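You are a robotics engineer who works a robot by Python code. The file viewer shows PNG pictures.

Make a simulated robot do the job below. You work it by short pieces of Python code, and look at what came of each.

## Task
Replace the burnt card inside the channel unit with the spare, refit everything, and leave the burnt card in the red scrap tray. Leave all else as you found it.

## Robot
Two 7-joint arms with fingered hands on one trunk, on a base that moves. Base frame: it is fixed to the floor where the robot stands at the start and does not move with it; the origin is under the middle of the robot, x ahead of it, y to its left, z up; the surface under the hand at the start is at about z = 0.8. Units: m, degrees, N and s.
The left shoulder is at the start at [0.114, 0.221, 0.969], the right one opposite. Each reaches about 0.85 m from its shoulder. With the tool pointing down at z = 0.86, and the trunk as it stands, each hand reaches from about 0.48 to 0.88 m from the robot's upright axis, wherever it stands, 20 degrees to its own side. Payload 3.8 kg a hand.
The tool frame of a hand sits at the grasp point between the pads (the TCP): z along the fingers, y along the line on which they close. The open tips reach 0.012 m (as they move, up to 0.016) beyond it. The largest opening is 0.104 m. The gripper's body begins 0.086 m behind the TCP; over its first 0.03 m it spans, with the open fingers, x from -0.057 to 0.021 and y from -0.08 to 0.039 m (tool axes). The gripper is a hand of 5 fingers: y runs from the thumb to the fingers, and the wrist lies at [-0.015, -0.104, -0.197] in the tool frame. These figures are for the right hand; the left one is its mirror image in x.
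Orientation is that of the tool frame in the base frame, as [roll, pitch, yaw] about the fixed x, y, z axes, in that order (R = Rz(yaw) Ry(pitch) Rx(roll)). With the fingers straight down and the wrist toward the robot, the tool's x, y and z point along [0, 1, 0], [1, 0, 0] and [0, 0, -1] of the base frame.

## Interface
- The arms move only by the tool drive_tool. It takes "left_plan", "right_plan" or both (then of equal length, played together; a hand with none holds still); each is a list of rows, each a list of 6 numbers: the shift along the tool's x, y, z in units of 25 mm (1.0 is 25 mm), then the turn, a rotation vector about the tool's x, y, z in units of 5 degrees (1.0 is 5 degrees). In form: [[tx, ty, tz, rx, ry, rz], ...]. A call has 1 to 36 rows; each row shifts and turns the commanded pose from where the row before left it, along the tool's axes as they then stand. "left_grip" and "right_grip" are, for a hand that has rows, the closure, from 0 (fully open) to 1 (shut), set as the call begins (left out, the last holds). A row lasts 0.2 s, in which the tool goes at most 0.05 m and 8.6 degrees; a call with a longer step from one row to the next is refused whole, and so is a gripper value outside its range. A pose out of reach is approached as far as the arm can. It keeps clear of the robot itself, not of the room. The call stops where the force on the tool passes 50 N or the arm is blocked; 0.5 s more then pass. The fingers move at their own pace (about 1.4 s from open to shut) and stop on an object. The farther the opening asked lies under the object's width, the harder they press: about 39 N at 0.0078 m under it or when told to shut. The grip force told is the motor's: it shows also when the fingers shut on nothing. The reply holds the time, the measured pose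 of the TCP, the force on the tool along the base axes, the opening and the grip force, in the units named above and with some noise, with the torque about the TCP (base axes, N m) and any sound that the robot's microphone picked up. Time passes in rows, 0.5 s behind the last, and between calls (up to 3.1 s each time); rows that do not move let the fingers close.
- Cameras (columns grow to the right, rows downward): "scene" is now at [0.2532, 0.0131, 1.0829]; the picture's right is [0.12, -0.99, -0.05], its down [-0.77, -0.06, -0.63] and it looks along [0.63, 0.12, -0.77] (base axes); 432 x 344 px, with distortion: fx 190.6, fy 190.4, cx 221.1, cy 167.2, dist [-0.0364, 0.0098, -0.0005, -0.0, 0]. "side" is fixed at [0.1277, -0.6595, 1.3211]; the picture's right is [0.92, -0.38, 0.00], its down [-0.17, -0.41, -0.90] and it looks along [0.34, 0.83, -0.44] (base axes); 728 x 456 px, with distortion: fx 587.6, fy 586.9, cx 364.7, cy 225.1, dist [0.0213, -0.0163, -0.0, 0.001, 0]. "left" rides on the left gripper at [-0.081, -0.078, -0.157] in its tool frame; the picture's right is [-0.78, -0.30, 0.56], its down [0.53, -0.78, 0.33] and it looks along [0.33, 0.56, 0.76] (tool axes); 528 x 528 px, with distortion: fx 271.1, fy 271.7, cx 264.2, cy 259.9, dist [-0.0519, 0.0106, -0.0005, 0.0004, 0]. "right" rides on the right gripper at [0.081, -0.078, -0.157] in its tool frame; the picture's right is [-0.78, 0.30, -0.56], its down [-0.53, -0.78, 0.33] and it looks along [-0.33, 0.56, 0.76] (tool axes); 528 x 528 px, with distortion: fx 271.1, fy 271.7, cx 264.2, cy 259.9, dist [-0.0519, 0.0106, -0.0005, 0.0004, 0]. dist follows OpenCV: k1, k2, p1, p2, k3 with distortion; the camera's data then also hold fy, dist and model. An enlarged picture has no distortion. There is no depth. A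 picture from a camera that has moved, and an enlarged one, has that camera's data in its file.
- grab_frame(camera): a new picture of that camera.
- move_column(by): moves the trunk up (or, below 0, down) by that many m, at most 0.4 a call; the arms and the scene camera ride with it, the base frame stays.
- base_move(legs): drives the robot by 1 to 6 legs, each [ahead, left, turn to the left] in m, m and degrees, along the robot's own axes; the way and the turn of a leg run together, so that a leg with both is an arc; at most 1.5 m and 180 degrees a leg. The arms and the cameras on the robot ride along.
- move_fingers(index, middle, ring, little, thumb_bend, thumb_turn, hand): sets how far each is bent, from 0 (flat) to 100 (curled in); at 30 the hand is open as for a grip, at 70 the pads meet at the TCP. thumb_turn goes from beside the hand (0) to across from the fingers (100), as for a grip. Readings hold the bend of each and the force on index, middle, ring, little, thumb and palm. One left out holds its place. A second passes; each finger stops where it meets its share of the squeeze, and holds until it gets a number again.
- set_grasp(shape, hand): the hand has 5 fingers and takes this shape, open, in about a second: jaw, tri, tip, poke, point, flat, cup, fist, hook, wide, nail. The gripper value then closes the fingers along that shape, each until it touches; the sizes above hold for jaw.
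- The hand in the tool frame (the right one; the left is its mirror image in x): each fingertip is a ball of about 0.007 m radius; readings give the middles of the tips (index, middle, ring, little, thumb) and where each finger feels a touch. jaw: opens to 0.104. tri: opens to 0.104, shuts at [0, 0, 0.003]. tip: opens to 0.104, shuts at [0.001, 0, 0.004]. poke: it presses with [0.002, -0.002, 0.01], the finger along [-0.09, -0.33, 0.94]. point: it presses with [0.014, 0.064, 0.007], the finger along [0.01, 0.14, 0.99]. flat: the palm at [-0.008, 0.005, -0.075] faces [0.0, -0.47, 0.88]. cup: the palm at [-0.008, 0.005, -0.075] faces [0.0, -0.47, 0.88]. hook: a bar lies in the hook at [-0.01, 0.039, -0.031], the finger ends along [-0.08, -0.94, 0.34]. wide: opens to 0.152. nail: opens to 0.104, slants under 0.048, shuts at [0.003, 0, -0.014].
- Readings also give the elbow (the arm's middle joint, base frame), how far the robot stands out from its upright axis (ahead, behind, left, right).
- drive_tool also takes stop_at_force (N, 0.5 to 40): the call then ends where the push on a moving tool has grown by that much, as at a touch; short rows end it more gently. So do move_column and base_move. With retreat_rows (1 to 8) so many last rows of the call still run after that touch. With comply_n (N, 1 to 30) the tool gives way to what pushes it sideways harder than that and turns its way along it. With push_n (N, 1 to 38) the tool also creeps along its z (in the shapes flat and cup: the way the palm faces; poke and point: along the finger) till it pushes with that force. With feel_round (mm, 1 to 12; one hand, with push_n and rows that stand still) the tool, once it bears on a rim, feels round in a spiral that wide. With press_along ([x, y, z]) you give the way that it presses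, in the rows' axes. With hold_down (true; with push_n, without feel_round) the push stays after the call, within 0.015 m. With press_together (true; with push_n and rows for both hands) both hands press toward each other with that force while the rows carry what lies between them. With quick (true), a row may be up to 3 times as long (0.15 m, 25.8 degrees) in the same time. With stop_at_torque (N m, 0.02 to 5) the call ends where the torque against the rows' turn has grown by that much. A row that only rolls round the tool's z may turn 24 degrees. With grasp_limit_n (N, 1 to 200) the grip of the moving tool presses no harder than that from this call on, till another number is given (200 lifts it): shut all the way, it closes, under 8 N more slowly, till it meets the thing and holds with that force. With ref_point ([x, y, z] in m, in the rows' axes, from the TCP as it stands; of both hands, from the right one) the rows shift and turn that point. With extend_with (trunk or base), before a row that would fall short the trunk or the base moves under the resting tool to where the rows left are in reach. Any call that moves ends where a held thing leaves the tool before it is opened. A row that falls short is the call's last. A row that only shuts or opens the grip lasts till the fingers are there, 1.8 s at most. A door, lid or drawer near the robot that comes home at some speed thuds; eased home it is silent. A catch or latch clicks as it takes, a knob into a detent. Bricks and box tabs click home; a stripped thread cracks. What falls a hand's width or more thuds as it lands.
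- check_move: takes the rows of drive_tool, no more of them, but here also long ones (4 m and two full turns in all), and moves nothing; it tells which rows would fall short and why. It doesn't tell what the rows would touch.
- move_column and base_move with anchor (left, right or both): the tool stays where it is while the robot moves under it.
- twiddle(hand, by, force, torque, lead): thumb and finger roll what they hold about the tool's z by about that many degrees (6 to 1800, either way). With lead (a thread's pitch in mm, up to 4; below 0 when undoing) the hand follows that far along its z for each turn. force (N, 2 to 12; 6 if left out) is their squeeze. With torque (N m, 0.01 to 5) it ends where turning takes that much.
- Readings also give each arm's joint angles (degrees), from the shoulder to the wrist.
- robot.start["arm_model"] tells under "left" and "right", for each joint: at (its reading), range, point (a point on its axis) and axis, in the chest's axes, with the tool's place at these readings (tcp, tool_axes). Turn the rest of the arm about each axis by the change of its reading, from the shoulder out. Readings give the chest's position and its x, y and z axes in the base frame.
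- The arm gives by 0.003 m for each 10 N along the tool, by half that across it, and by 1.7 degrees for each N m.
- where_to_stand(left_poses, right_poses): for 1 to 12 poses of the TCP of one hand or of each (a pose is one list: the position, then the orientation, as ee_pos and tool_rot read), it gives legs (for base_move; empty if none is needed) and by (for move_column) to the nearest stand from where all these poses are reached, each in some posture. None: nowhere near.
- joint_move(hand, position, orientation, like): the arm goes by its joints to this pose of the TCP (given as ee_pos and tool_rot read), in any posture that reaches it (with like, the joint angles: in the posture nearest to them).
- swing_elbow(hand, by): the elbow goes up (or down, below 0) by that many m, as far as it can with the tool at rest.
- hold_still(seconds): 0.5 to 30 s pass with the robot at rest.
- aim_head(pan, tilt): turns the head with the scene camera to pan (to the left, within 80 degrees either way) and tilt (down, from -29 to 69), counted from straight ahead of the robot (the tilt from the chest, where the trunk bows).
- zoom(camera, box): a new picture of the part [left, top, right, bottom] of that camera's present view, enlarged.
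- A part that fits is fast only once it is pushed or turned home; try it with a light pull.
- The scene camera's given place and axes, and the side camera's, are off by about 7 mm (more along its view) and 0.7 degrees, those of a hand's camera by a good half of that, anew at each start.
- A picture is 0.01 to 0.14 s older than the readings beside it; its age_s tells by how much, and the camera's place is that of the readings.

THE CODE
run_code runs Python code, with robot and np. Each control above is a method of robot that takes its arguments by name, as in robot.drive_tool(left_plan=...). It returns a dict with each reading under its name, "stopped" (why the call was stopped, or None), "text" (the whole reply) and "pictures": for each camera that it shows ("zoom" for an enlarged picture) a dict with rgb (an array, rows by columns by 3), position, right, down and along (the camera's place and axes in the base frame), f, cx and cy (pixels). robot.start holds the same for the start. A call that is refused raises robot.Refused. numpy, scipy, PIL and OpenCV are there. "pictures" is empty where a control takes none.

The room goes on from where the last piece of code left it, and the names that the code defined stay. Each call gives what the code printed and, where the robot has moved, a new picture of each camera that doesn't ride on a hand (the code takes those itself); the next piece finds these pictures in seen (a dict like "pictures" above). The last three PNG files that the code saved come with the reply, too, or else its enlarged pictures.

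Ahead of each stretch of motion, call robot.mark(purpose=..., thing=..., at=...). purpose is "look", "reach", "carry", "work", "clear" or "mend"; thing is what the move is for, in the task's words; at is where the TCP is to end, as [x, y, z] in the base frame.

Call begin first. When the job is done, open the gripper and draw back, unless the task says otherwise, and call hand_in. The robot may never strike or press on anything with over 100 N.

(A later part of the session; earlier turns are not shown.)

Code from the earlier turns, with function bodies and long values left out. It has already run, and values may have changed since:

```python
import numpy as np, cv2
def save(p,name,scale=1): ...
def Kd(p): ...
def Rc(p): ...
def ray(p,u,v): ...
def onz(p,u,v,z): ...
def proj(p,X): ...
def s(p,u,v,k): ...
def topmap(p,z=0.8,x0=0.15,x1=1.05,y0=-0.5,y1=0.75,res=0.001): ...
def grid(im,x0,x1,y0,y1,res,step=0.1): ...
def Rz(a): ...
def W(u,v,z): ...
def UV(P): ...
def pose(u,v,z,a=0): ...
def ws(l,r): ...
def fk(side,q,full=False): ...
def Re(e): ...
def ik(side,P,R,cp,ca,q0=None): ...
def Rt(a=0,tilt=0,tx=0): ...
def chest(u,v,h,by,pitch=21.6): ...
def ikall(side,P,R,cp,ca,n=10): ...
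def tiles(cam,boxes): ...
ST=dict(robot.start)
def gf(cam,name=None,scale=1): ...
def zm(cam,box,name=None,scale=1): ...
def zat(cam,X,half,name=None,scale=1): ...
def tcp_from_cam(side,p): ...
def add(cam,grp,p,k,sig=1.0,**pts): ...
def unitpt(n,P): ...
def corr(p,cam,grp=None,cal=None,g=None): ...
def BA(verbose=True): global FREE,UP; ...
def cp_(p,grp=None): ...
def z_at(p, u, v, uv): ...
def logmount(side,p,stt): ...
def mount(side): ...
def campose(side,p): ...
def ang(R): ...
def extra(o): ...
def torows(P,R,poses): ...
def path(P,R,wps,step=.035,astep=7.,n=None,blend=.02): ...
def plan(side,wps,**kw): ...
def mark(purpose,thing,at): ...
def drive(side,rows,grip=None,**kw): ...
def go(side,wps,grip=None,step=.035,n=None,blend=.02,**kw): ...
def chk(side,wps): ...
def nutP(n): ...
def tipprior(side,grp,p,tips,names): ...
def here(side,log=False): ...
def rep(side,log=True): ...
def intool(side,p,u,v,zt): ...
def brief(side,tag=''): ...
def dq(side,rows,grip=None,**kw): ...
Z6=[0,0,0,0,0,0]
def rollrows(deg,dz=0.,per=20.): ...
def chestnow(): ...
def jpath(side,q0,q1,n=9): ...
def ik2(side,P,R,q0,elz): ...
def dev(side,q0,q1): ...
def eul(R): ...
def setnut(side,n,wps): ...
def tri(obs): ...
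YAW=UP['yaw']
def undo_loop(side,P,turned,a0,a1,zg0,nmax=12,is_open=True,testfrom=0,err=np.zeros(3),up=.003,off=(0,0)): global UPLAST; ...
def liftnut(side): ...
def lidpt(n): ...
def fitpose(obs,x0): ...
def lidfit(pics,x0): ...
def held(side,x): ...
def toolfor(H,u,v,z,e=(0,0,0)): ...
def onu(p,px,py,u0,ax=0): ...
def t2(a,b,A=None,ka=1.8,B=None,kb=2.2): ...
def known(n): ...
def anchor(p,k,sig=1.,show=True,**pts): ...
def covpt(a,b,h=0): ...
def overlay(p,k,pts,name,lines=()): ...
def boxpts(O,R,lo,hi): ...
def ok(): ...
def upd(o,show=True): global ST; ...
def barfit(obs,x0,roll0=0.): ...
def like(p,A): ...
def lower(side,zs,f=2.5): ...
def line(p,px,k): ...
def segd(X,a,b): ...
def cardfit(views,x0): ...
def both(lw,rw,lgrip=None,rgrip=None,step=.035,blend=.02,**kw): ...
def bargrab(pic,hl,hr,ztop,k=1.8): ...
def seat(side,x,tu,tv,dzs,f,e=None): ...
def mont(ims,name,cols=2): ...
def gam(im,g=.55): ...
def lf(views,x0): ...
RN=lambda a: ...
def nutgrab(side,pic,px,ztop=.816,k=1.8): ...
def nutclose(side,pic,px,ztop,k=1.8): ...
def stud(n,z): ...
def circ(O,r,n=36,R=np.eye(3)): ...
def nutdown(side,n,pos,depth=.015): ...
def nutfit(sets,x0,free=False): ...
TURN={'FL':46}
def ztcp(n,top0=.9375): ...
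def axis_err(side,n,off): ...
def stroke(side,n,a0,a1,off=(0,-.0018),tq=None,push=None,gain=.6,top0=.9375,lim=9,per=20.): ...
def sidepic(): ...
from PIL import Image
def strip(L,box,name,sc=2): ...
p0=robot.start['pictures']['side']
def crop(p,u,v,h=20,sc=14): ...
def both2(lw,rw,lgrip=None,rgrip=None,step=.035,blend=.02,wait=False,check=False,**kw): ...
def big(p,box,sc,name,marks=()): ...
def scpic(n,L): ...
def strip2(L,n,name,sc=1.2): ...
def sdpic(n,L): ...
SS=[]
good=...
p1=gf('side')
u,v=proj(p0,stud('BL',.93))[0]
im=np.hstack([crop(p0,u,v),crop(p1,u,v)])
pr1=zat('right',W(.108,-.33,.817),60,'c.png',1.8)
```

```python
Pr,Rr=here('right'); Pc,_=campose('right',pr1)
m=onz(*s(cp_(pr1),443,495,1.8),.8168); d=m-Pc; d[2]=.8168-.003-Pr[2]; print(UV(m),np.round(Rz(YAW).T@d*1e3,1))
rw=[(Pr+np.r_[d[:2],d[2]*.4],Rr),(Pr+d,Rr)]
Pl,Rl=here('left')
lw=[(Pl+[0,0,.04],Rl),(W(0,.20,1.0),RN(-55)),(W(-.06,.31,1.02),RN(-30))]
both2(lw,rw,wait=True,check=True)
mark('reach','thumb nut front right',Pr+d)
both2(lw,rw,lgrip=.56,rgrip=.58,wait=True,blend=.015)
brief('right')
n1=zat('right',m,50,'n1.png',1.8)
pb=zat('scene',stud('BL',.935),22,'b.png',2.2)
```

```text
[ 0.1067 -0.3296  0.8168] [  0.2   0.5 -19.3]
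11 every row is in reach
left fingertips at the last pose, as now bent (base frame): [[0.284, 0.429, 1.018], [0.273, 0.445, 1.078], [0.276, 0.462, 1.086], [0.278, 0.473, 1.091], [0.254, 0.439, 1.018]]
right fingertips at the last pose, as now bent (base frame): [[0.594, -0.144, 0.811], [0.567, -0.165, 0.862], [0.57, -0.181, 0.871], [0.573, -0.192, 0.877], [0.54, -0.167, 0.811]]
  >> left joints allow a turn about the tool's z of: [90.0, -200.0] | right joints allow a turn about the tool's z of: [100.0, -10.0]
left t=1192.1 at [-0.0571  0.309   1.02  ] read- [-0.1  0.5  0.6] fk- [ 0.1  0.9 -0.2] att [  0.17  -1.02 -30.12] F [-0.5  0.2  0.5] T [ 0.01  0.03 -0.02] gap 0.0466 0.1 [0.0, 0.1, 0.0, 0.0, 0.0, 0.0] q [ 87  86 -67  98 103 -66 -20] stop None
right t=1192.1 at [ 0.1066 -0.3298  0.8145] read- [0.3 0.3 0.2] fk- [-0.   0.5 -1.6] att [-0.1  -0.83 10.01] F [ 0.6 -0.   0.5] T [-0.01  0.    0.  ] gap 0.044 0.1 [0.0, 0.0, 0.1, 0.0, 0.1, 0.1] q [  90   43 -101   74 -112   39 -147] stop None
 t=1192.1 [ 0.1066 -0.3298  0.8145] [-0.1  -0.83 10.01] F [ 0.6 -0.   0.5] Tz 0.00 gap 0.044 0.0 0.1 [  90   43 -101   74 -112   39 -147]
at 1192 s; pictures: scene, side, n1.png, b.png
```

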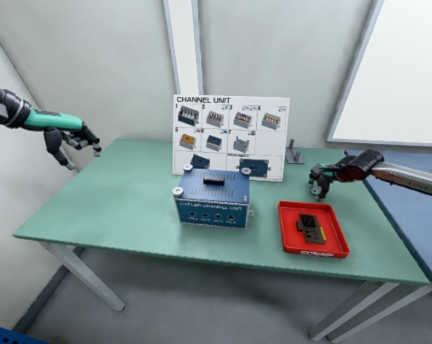

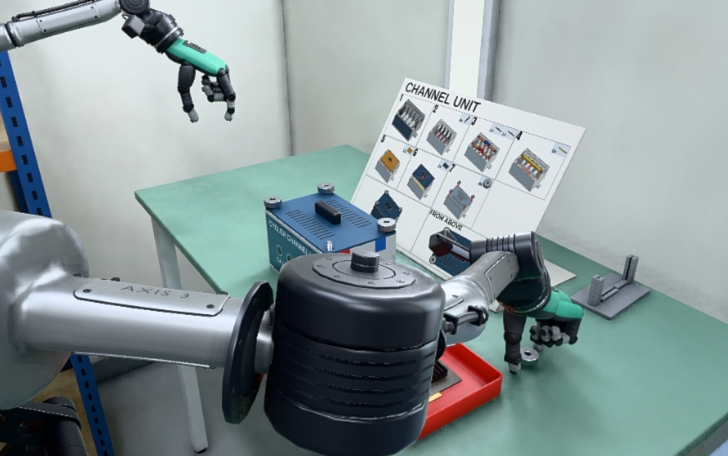

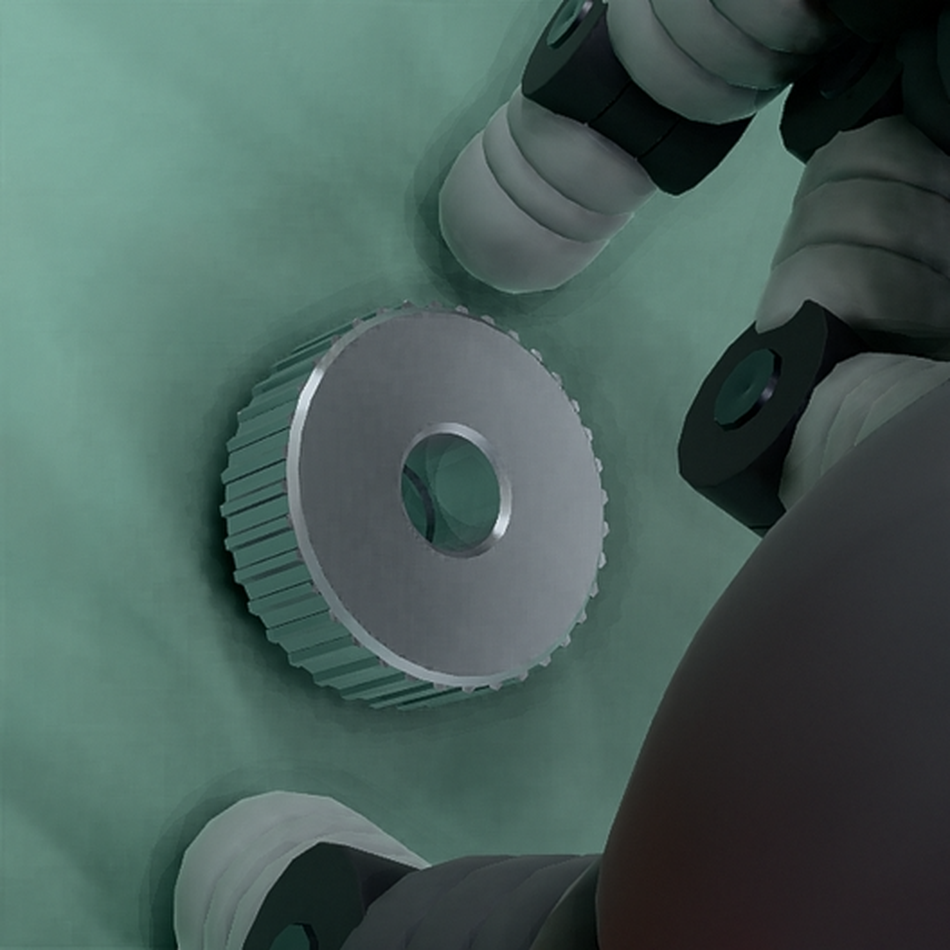

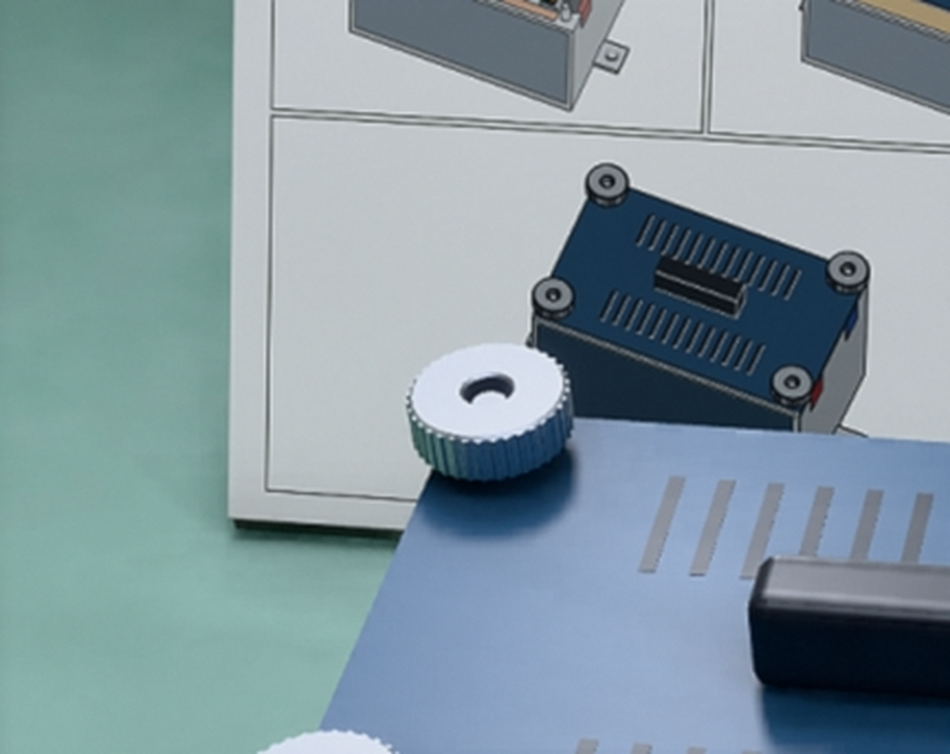

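```python
c=intool('right',*s(n1,457,490,1.8),-.003); print(np.round(c*1e3,1)); assert abs(c[0])<.0018
dq('right',[Z6],grip=1,grasp_limit_n=9); brief('right','grip'); print(ST.get('right_touch'))
assert .016<ST['right_finger_gap']<.03
P,R=here('right'); R45=RN(42)
tgt=stud('FR',.9475)
wps=[(P+[0,0,.055],RN(10)),(W(.04,-.24,.955),RN(20)),(W(-.04,-.112,.962),RN(39)),(tgt,R45)]
ck=robot.check_move(right_plan=torows(P,R,wps+[(stud('FR',.93),R45),(stud('FR',.93),RN(0)),(stud('FR',.93),RN(-55))]))['text']; print(ck)
assert 'every row is in reach' in ck
mark('carry','thumb nut front right',tgt)
rows=torows(P,R,path(P,R,wps,step=.03))
o=upd(robot.drive_tool(right_plan=rows,left_plan=[[0.]*6]*len(rows),right_grip=1.,left_grip=0.),False); extra(o)
brief('right','over')
n3=zat('right',stud('FR',.94),55,'n3.png',1.8)
pb=zat('scene',stud('FR',.935),26,'b.png',2.2)
pl=zat('left',stud('FR',.935),45,'l.png',1.8)
```

```text
[-0.2  0.7 -3. ]
grip t=1194.0 [ 0.1069 -0.3298  0.8143] [-0.1  -0.72 10.01] F [-0.7 -0.7  1.1] Tz 0.02 gap 0.0209 8.2 8.4 [  90   43 -101   73 -112   39 -147] 
[[-0.0002, 0.0119, 0.0035], None, None, None, [0.0009, -0.0138, 0.0025]]
every row is in reach
right fingertips at the last pose, as now bent (base frame): [[0.375, 0.037, 0.927], [0.354, 0.044, 0.983], [0.339, 0.035, 0.991], [0.332, 0.027, 0.997], [0.348, 0.061, 0.927]]
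  >> right_touch: [[0.0005, 0.0121, 0.0042], -, -, -, [0.0009, -0.014, 0.0032]] | left joints allow a turn about the tool's z of: [90.0, -200.0] | right joints allow a turn about the tool's z of: [340.0, -10.0]
over t=1198.0 [-0.0502 -0.0887  0.947 ] [ 0.11 -1.07 42.01] F [-0.4  0.5 -0.2] Tz 0.04 gap 0.0208 8.3 8.3 [ 102   37  -95  107 -109   54 -144]
at 1198 s; pictures: scene, side, n3.png, b.png, l.png
```

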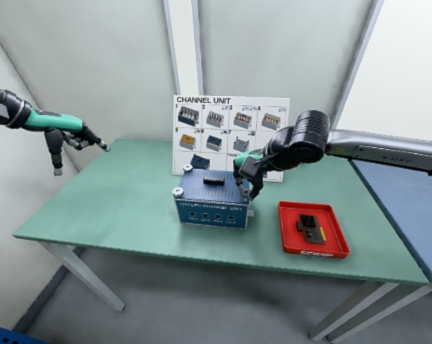

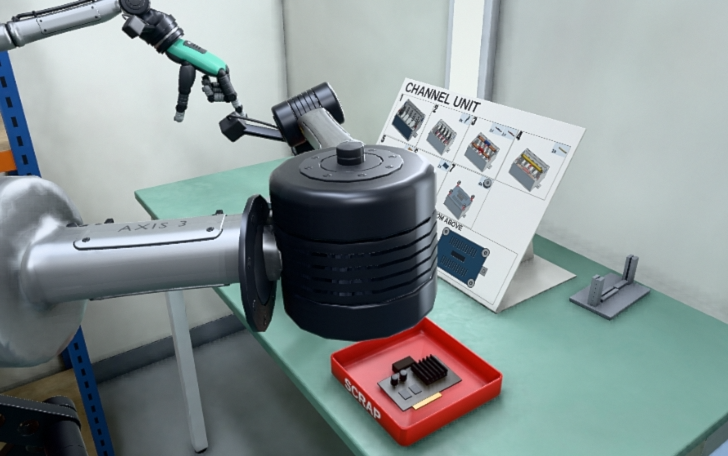

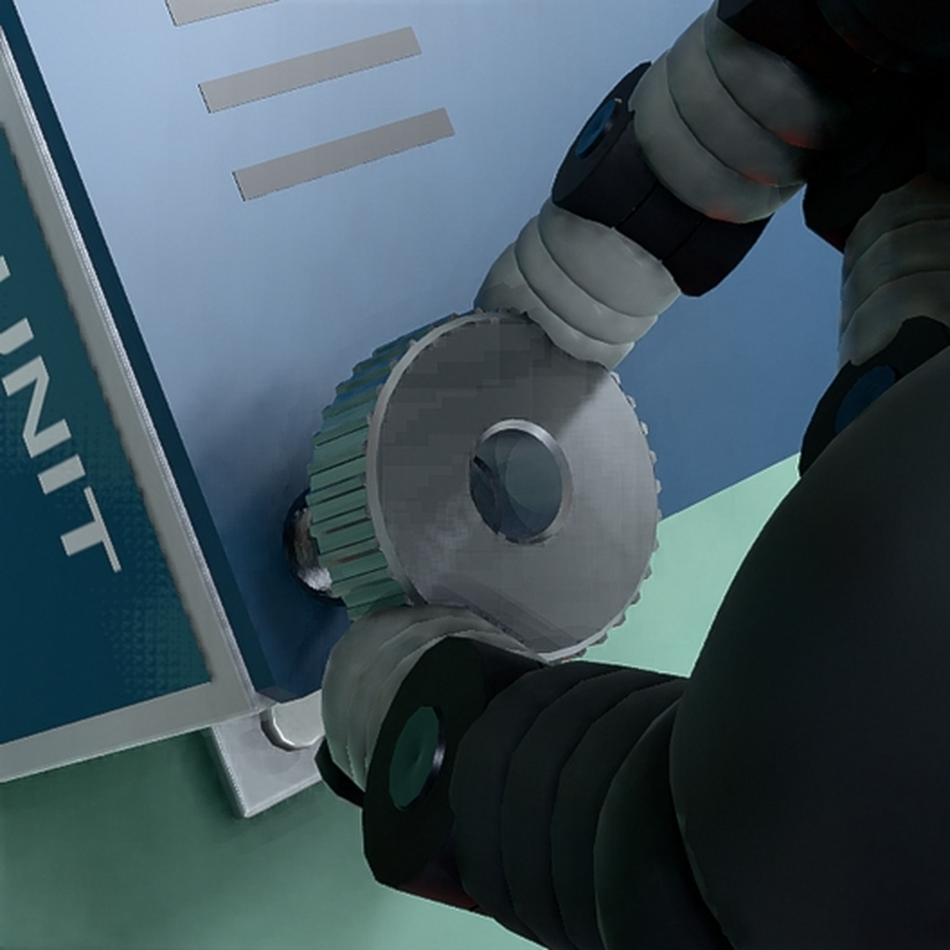

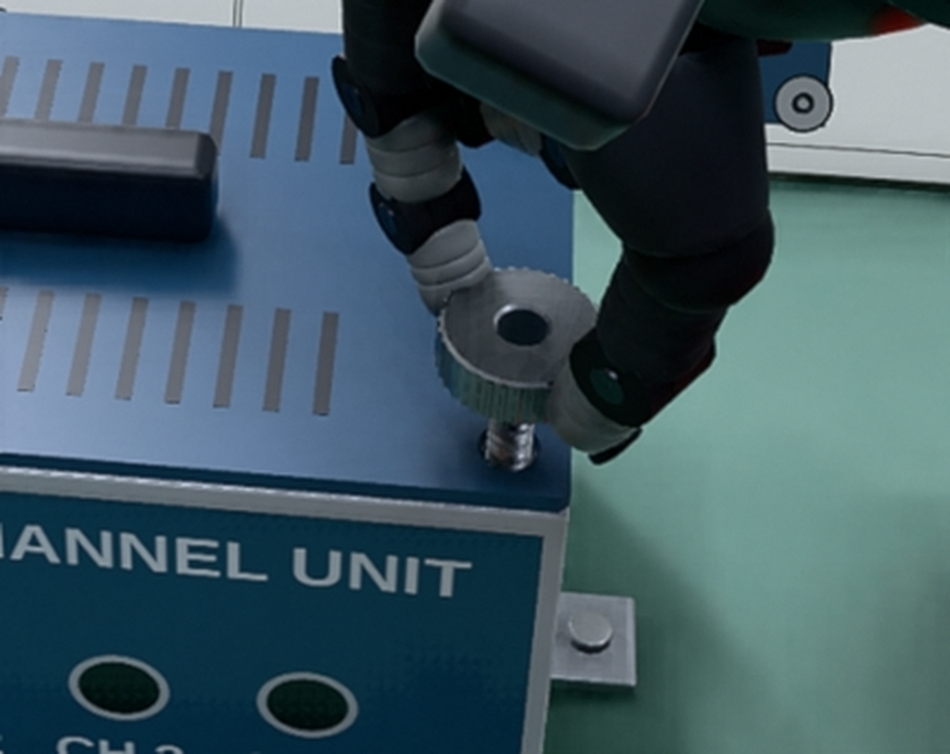

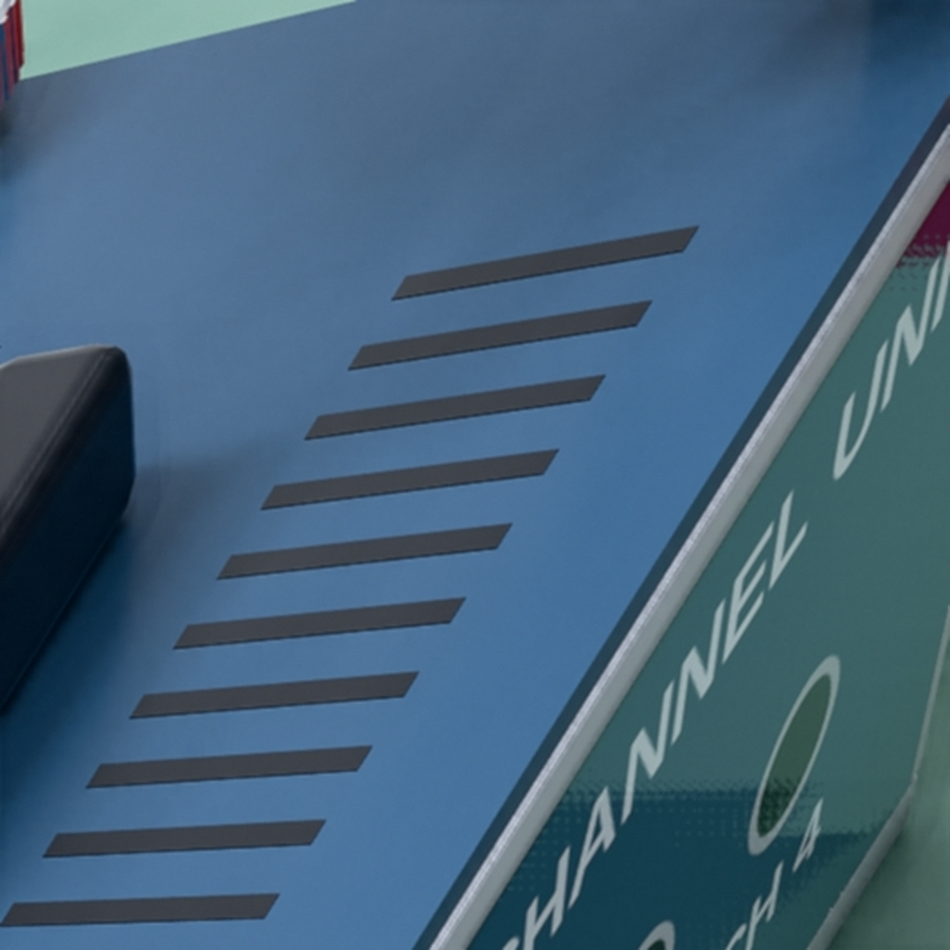

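```python
H=cp_(n3); B=cp_(pb)
print('lid hole scene',UV(onz(*s(B,509,447,2.2),.917)),'hand',UV(onz(*s(H,331,541,1.8),.917)))
for z in (.917,.922,.9284,.9500): print(z,(proj(B,stud('FR',z))[0]+.5)*2.2-.5,(proj(H,stud('FR',z))[0]+.5)*1.8-.5)
print('nut',t2((522,481),(522,326),H,1.8,B,2.2))
for zt in (-.002,-.003,-.004): print(np.round(intool('right',*s(n3,522,481,1.8),zt)*1e3,1))
big(B,(180,100,300,230),7,'o1.png',circ(stud('FR',.917),.004,16)+circ(stud('FR',.917),.0052,16)+circ(stud('FR',.9495),.0048,16)+circ(stud('FR',.9495),.0138,24))
big(H,(130,150,390,390),4,'o2.png',circ(stud('FR',.917),.0052,16)+circ(stud('FR',.917),.004,16)+circ(stud('FR',.9495),.0048,16)+circ(stud('FR',.9495),.0138,24))
```

```text
lid hole scene [-0.0509 -0.0883  0.917 ] hand [-0.0501 -0.089   0.917 ]
0.917 [509.1254 447.9722] [319.089  538.1197]
0.922 [510.8659 428.6674] [346.4456 528.0944]
0.9284 [513.126  403.5998] [382.9454 514.7184]
0.95 [521.0325 315.9061] [520.0688 464.467 ]
nut (array([-0.0468, -0.0894,  0.9434]), [0.5, 0.5])
[-0.3 -1.6 -2. ]
[ 0.2 -2.  -3. ]
[ 0.8 -2.5 -4. ]
at 1198 s; pictures: o1.png, o2.png
```

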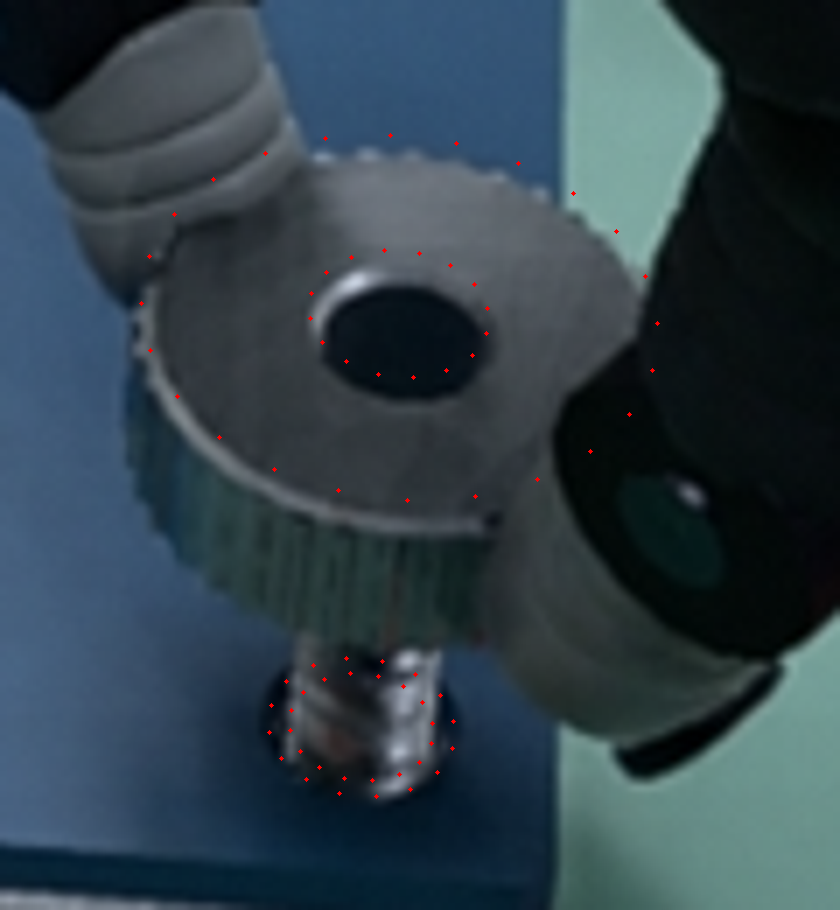

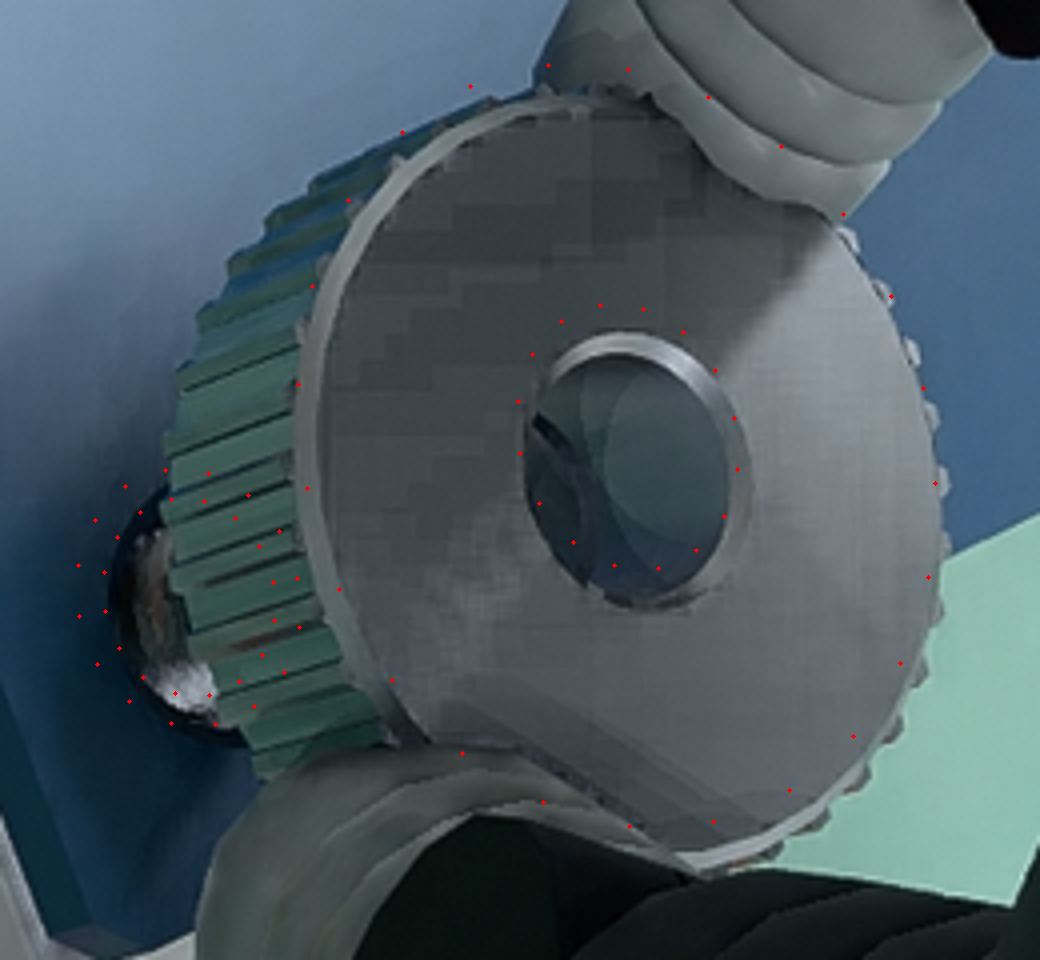

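```python
P1=nutdown('right','FR',(-.0526,-.0888,.9496),depth=.0135)
n3=zat('right',stud('FR',.94),55,'n3.png',1.8)
pb=zat('scene',stud('FR',.935),26,'b.png',2.2)
```

```text
shift [1.4 0.4 0. ]
down t=1200.1 [-0.0493 -0.0875  0.9362] [ 0.16 -1.14 42.03] F [-1.2 -0.7  0.4] Tz -0.02 gap 0.0209 7.7 8.8 [ 101   36  -96  107 -110   52 -144] 
sank 10.8 nut top 0.9388
at 1200 s; pictures: scene, side, n3.png, b.png
```

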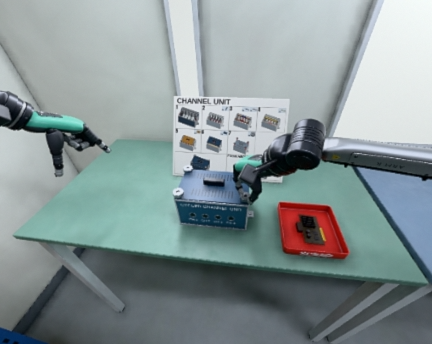

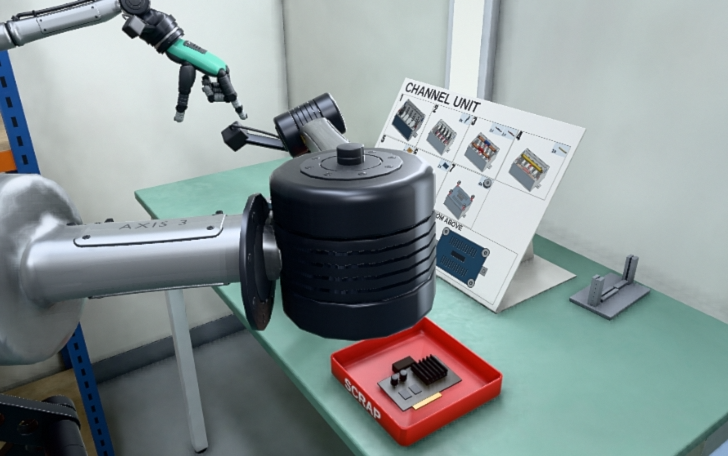

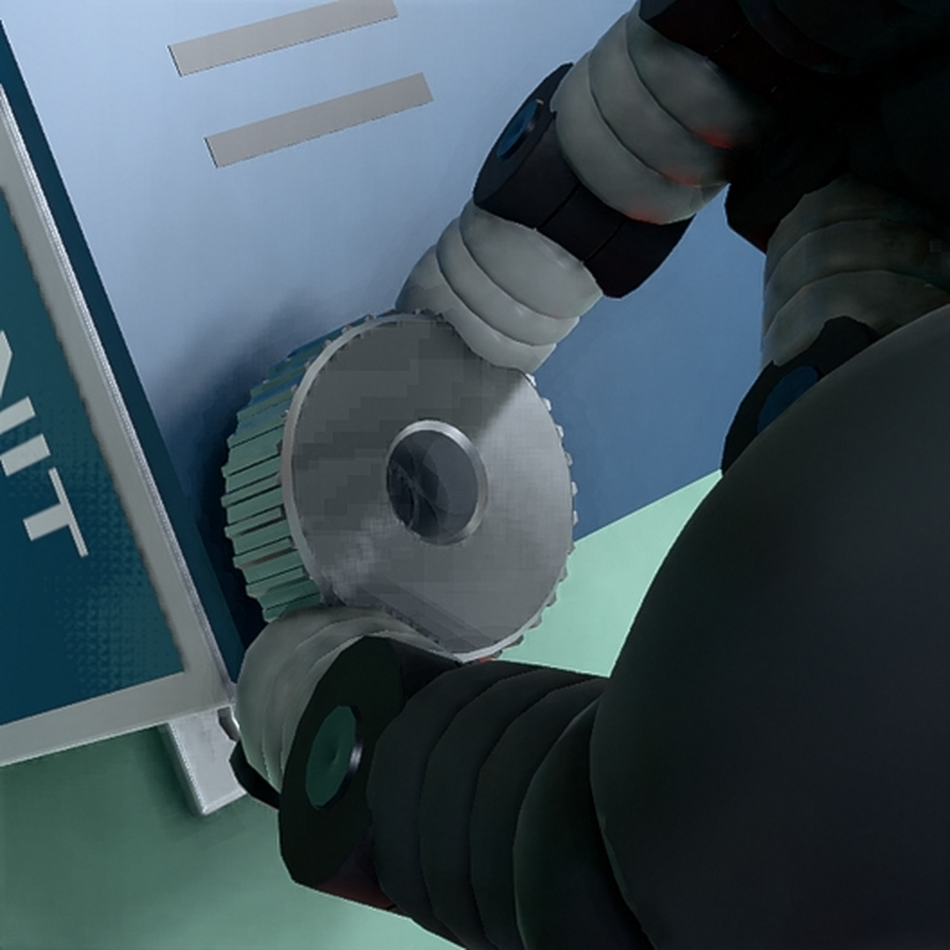

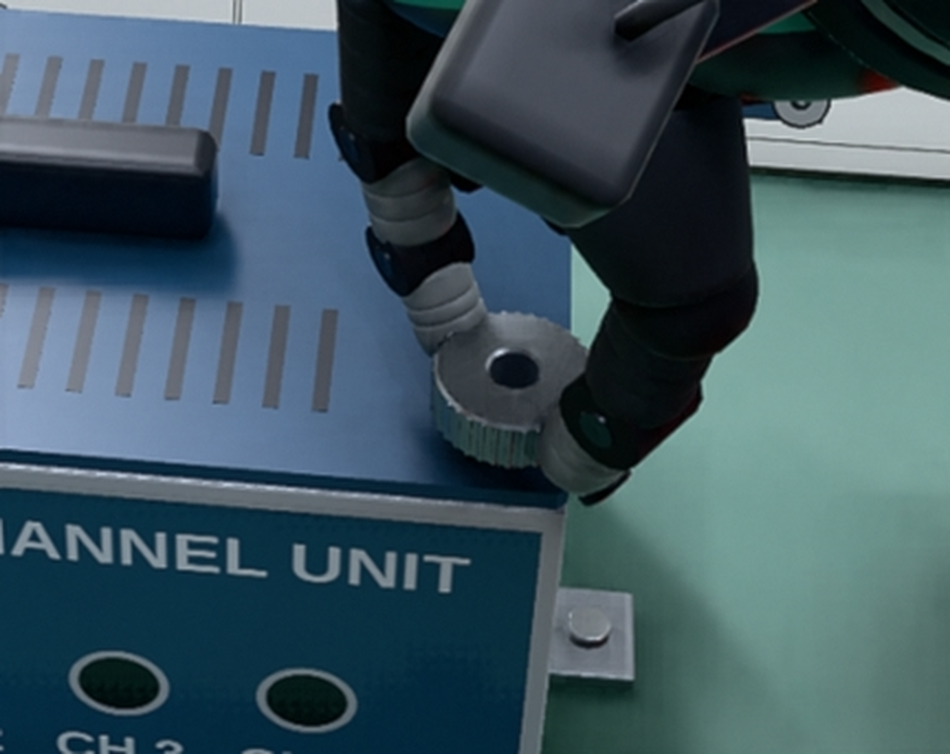

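```python
mark('work','thumb nut front right: screw on',stud('FR',.93))
SB=[]; scpic('FR',SB); SS=[]
dq('right',[[0,0,0,0,0,x] for x in (1.4,2.6,3.4,3.5,3.5,3.2,1.8)],push_n=3,ref_point=[0,-.0018,0])
brief('right','stroke1'); TURN['FR']=97; scpic('FR',SB); sdpic('FR',SS)
for i in range(2):
    okk=stroke('right','FR',42,-55,off=(0,-.001)); scpic('FR',SB); sdpic('FR',SS)
    if not okk: break
strip2(SB,'FR','strip.png',1.6)
strip(SS,(260,150,470,340),'strip3.png',1.9)
```

```text
stroke1 t=1201.9 [-0.0495 -0.0894  0.9334] [  1.4    0.04 -54.93] F [-1.9  1.7  3.2] Tz 0.04 gap 0.022 7.2 9.6 [  98    8  -93   87 -118  111  -50] 
FR 193 e=[-0.5  1.3] z=0.9332 t=1207.8 [-0.0512 -0.0893  0.9323] [  1.41   0.18 -54.87] F [-2.3  2.   1.7] Tz 0.02 gap 0.021 6.5 9.1 [ 104    8 -100   88 -111  106  -48] 
FR 290 e=[-0.5  0.7] z=0.9334 t=1214.1 [-0.0517 -0.0895  0.9323] [  1.3    0.25 -54.8 ] F [-2.3  1.9 -0.4] Tz 0.04 gap 0.0215 6.7 9.2 [ 105    8 -100   88 -110  106  -48]
at 1214 s; pictures: scene, side, strip.png, strip3.png
```

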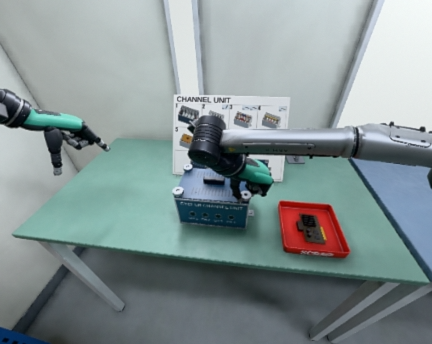

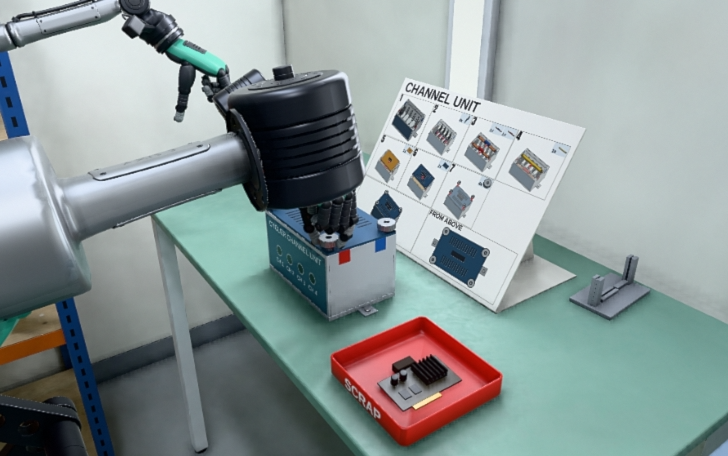

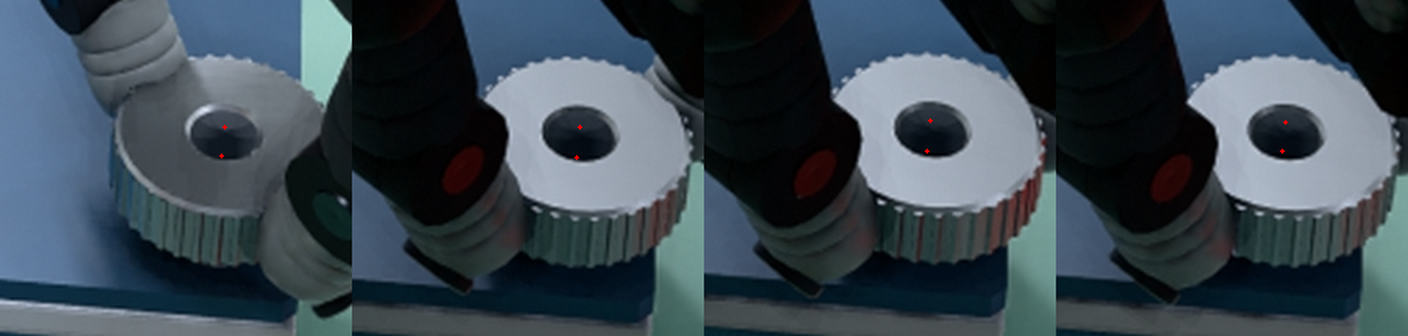

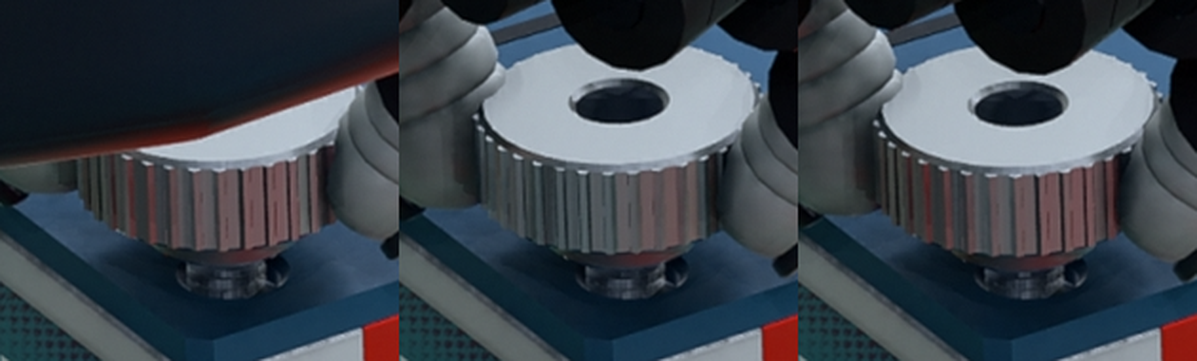

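```python
good=True
for i in range(12):
    good=stroke('right','FR',42,-55,off=(0,-.0005)); sdpic('FR',SS)
    if not good or abs(ST['right_ft_torque'][2])>.12: good=False; break
if good:
    for i in range(4):
        good=stroke('right','FR',42,-55,off=(0,-.0005),tq=.21,per=14.,lim=14); sdpic('FR',SS)
        if not good or abs(ST['right_ft_torque'][2])>.12: break
print(ST['right_touch'],ST['right_ft_torque'])
strip(SS[5::4]+SS[-2:],(260,150,470,340),'strip.png',1.4)
n3=zat('right',stud('FR',.93),55,'n3.png',1.8)
pb=zat('scene',stud('FR',.935),26,'b.png',2.2)
```

```text
FR 387 e=[-0.1  0.8] z=0.9337 t=1219.9 [-0.0516 -0.0901  0.933 ] [  1.18   0.21 -55.37] F [-2.5 -0.2 -0.4] Tz 0.00 gap 0.0225 6.9 9.4 [ 106    7 -101   87 -109  106  -47] 
FR 484 e=[-1.5 -0. ] z=0.9334 t=1225.7 [-0.0505 -0.0888  0.9323] [  1.18   0.05 -55.15] F [-1.4 -0.3  0.7] Tz 0.01 gap 0.0206 7.3 8.8 [ 106    7 -101   87 -110  106  -48] 
FR 581 e=[-1.5 -0.6] z=0.9330 t=1231.3 [-0.051  -0.089   0.9327] [  1.01  -0.08 -54.87] F [-1.7 -0.3  0. ] Tz 0.01 gap 0.021 8.1 8.6 [ 106    7 -100   87 -110  106  -48] 
FR 679 e=[-1.  -1.2] z=0.9331 t=1237.3 [-0.0502 -0.0891  0.9332] [  1.23  -0.06 -55.1 ] F [-1.2 -1.9  0.4] Tz 0.06 gap 0.0227 8.7 7.9 [ 106    7 -101   87 -109  105  -47] 
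FR 776 e=[-0.3 -0.2] z=0.9322 t=1243.8 [-0.0499 -0.0891  0.9325] [  1.04   0.   -54.78] F [-3.5 -0.8  0.7] Tz 0.03 gap 0.0193 7.8 8.5 [ 106    7 -101   87 -109  105  -48] 
FR 873 e=[-1.8 -0.4] z=0.9310 t=1249.5 [-0.0502 -0.0891  0.931 ] [  0.87  -0.01 -55.36] F [-0.8 -3.2  0.6] Tz 0.01 gap 0.0172 10.1 8.4 [ 106    7 -101   86 -109  106  -47] 
FR 970 e=[-0.5  0.4] z=0.9311 t=1254.9 [-0.0508 -0.089   0.9306] [  1.32   0.03 -54.79] F [-2.   0.7 -0.2] Tz 0.03 gap 0.0214 7.9 8.9 [ 107    7 -102   87 -108  105  -47] 
FR 1068 e=[-0.9 -1.2] z=0.9314 t=1260.8 [-0.051  -0.0885  0.9311] [  1.36  -0.1  -55.08] F [2.  0.6 0.1] Tz 0.02 gap 0.0198 9.6 9.0 [ 107    7 -102   87 -108  105  -47] 
FR 1165 e=[-0.5 -1.8] z=0.9316 t=1266.6 [-0.0501 -0.0892  0.9305] [  1.18   0.17 -54.74] F [ 1.8 -3.4 -0.3] Tz 0.01 gap 0.0198 10.0 7.6 [ 106    7 -102   87 -109  104  -47] 
FR 1262 e=[-0.4 -1.4] z=0.9311 t=1272.2 [-0.0502 -0.088   0.9309] [  1.2    0.21 -55.37] F [ 1.5 -2.4 -0.4] Tz 0.02 gap 0.0227 8.5 6.4 [ 107    6 -102   87 -108  105  -47] 
FR 1359 e=[-0.3 -0.6] z=0.9299 t=1278.3 [-0.0504 -0.0882  0.9306] [  1.1    0.08 -54.47] F [ 0.9 -0.1 -1.4] Tz 0.02 gap 0.025 7.2 6.0 [ 107    7 -102   87 -109  104  -47] 
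FR 1456 e=[1.4 0.4] z=0.9298 t=1284.6 [-0.052  -0.0887  0.93  ] [  1.14   0.17 -55.25] F [-0.3  2.1  0. ] Tz 0.06 gap 0.0216 7.5 8.5 [ 108    7 -103   87 -107  104  -46] 
FR 1554 e=[ 0.6 -0.4] z=0.9313 t=1290.4 [-0.0523 -0.0883  0.9304] [  1.2    0.03 -55.19] F [ 0.7 -0.4  0.1] Tz 0.00 gap 0.0204 12.7 11.8 [ 108    7 -102   87 -107  104  -46] 
  >> stopped in row 9 (right hand): the torque grew by the amount asked; the commanded pose is now the measured one
FR 1646 e=[-1.2  0.2] z=0.9308 t=1296.9 [-0.053  -0.0913  0.9292] [  0.9    0.19 -49.42] F [-6.4 -3.4 -0.1] Tz 0.08 gap 0.0212 9.4 13.4 [ 108    9 -103   90 -109  102  -51] stopped in row 9 (right hand): the torque grew by the amount asked; the commanded pose is now the measured one
[[0.0022, 0.0118, 0.0025], None, None, None, [0.0, -0.0138, 0.0031]] [-0.03, 0.01, 0.08]
at 1297 s; pictures: scene, side, strip.png, n3.png, b.png
```

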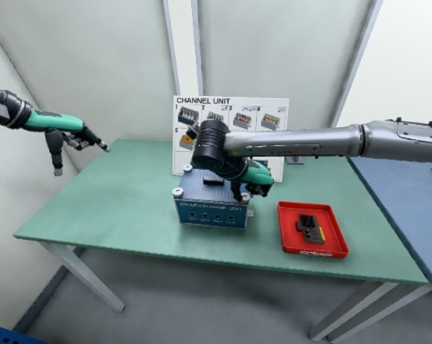

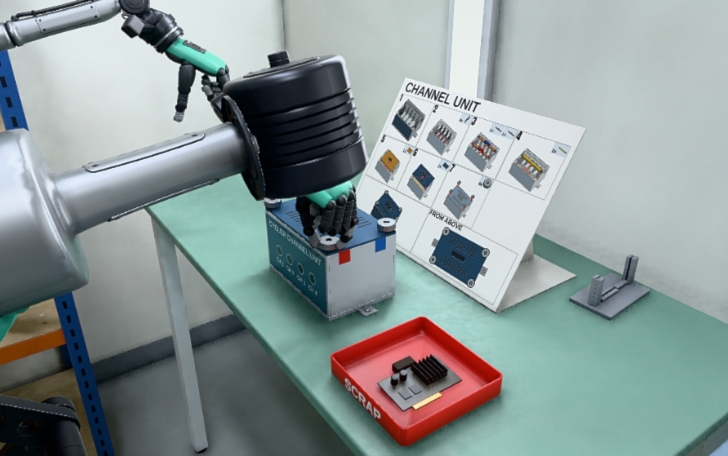

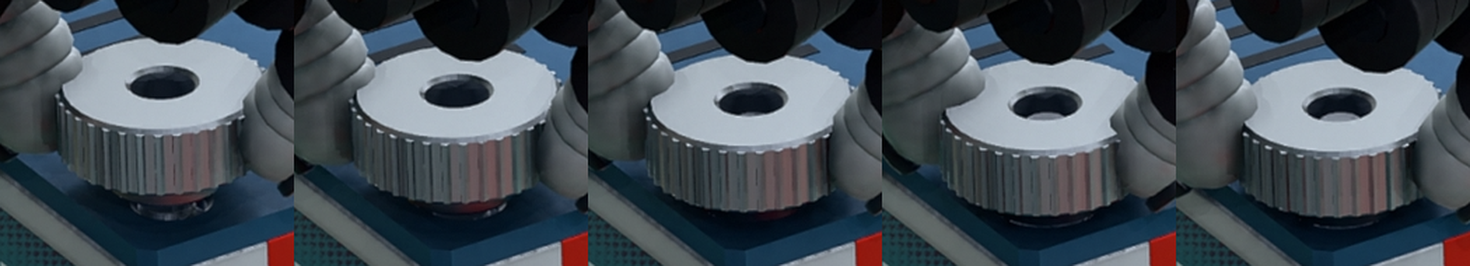

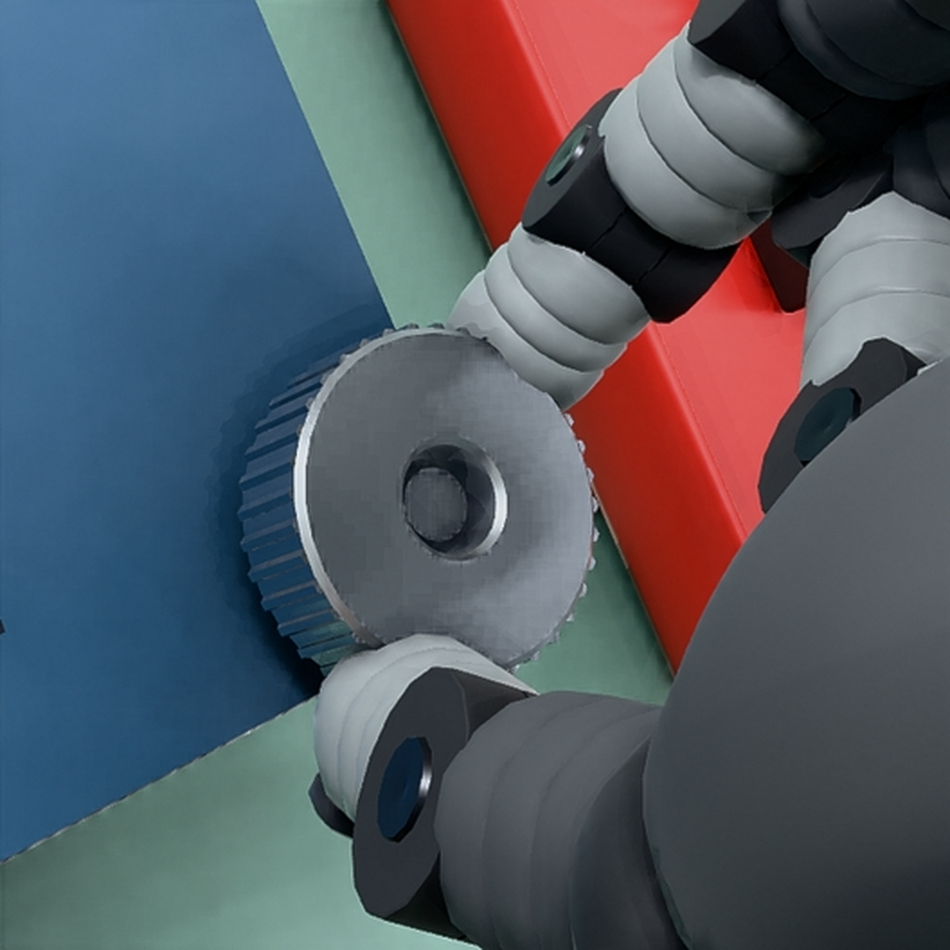

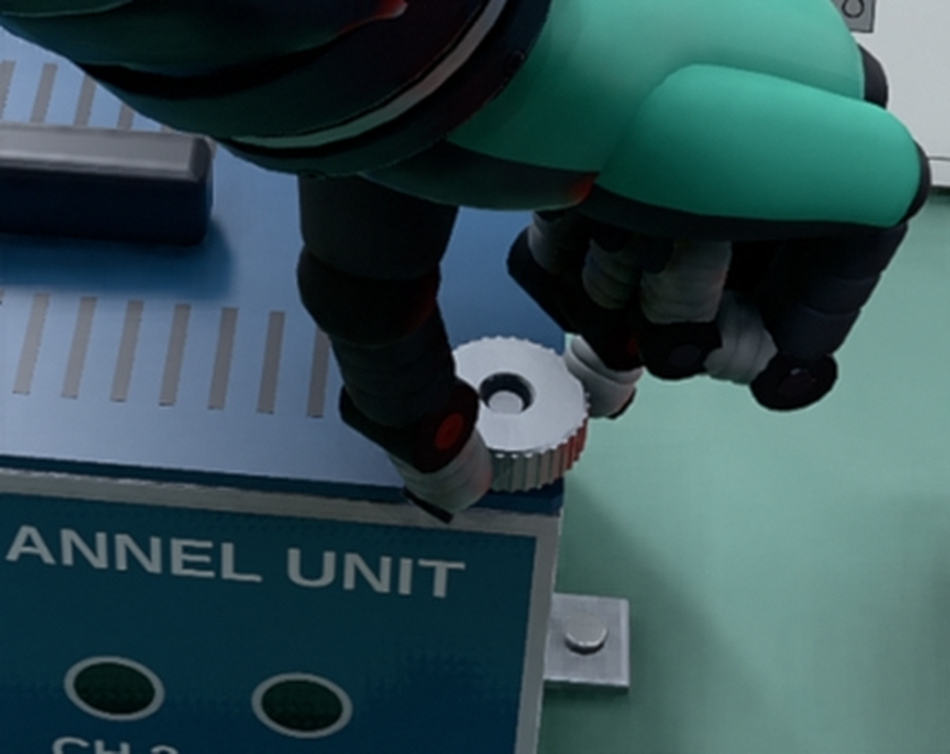

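```python
dq('right',[[0,0,0,0,0,.6]]*5,grip=1,grasp_limit_n=14,stop_at_torque=.14,ref_point=[0,-.001,0])
brief('right','snug'); print(ST['right_touch'],ST['right_ft_torque'])
sdpic('FR',SS); strip(SS[-3:],(260,150,470,340),'strip.png',2)
n3=zat('right',stud('FR',.93),55,'n3.png',1.8)
```

```text
snug t=1298.6 [-0.0549 -0.0907  0.9298] [  0.81   0.26 -64.13] F [-9.7 -4.6  0.3] Tz 0.17 gap 0.0203 10.1 16.6 [ 108    4 -105   82 -102  106  -40] 
[[0.0007, 0.0118, 0.0038], None, None, None, [0.0003, -0.0136, 0.002]] [-0.04, 0.03, 0.17]
at 1299 s; pictures: scene, side, strip.png, n3.png
```

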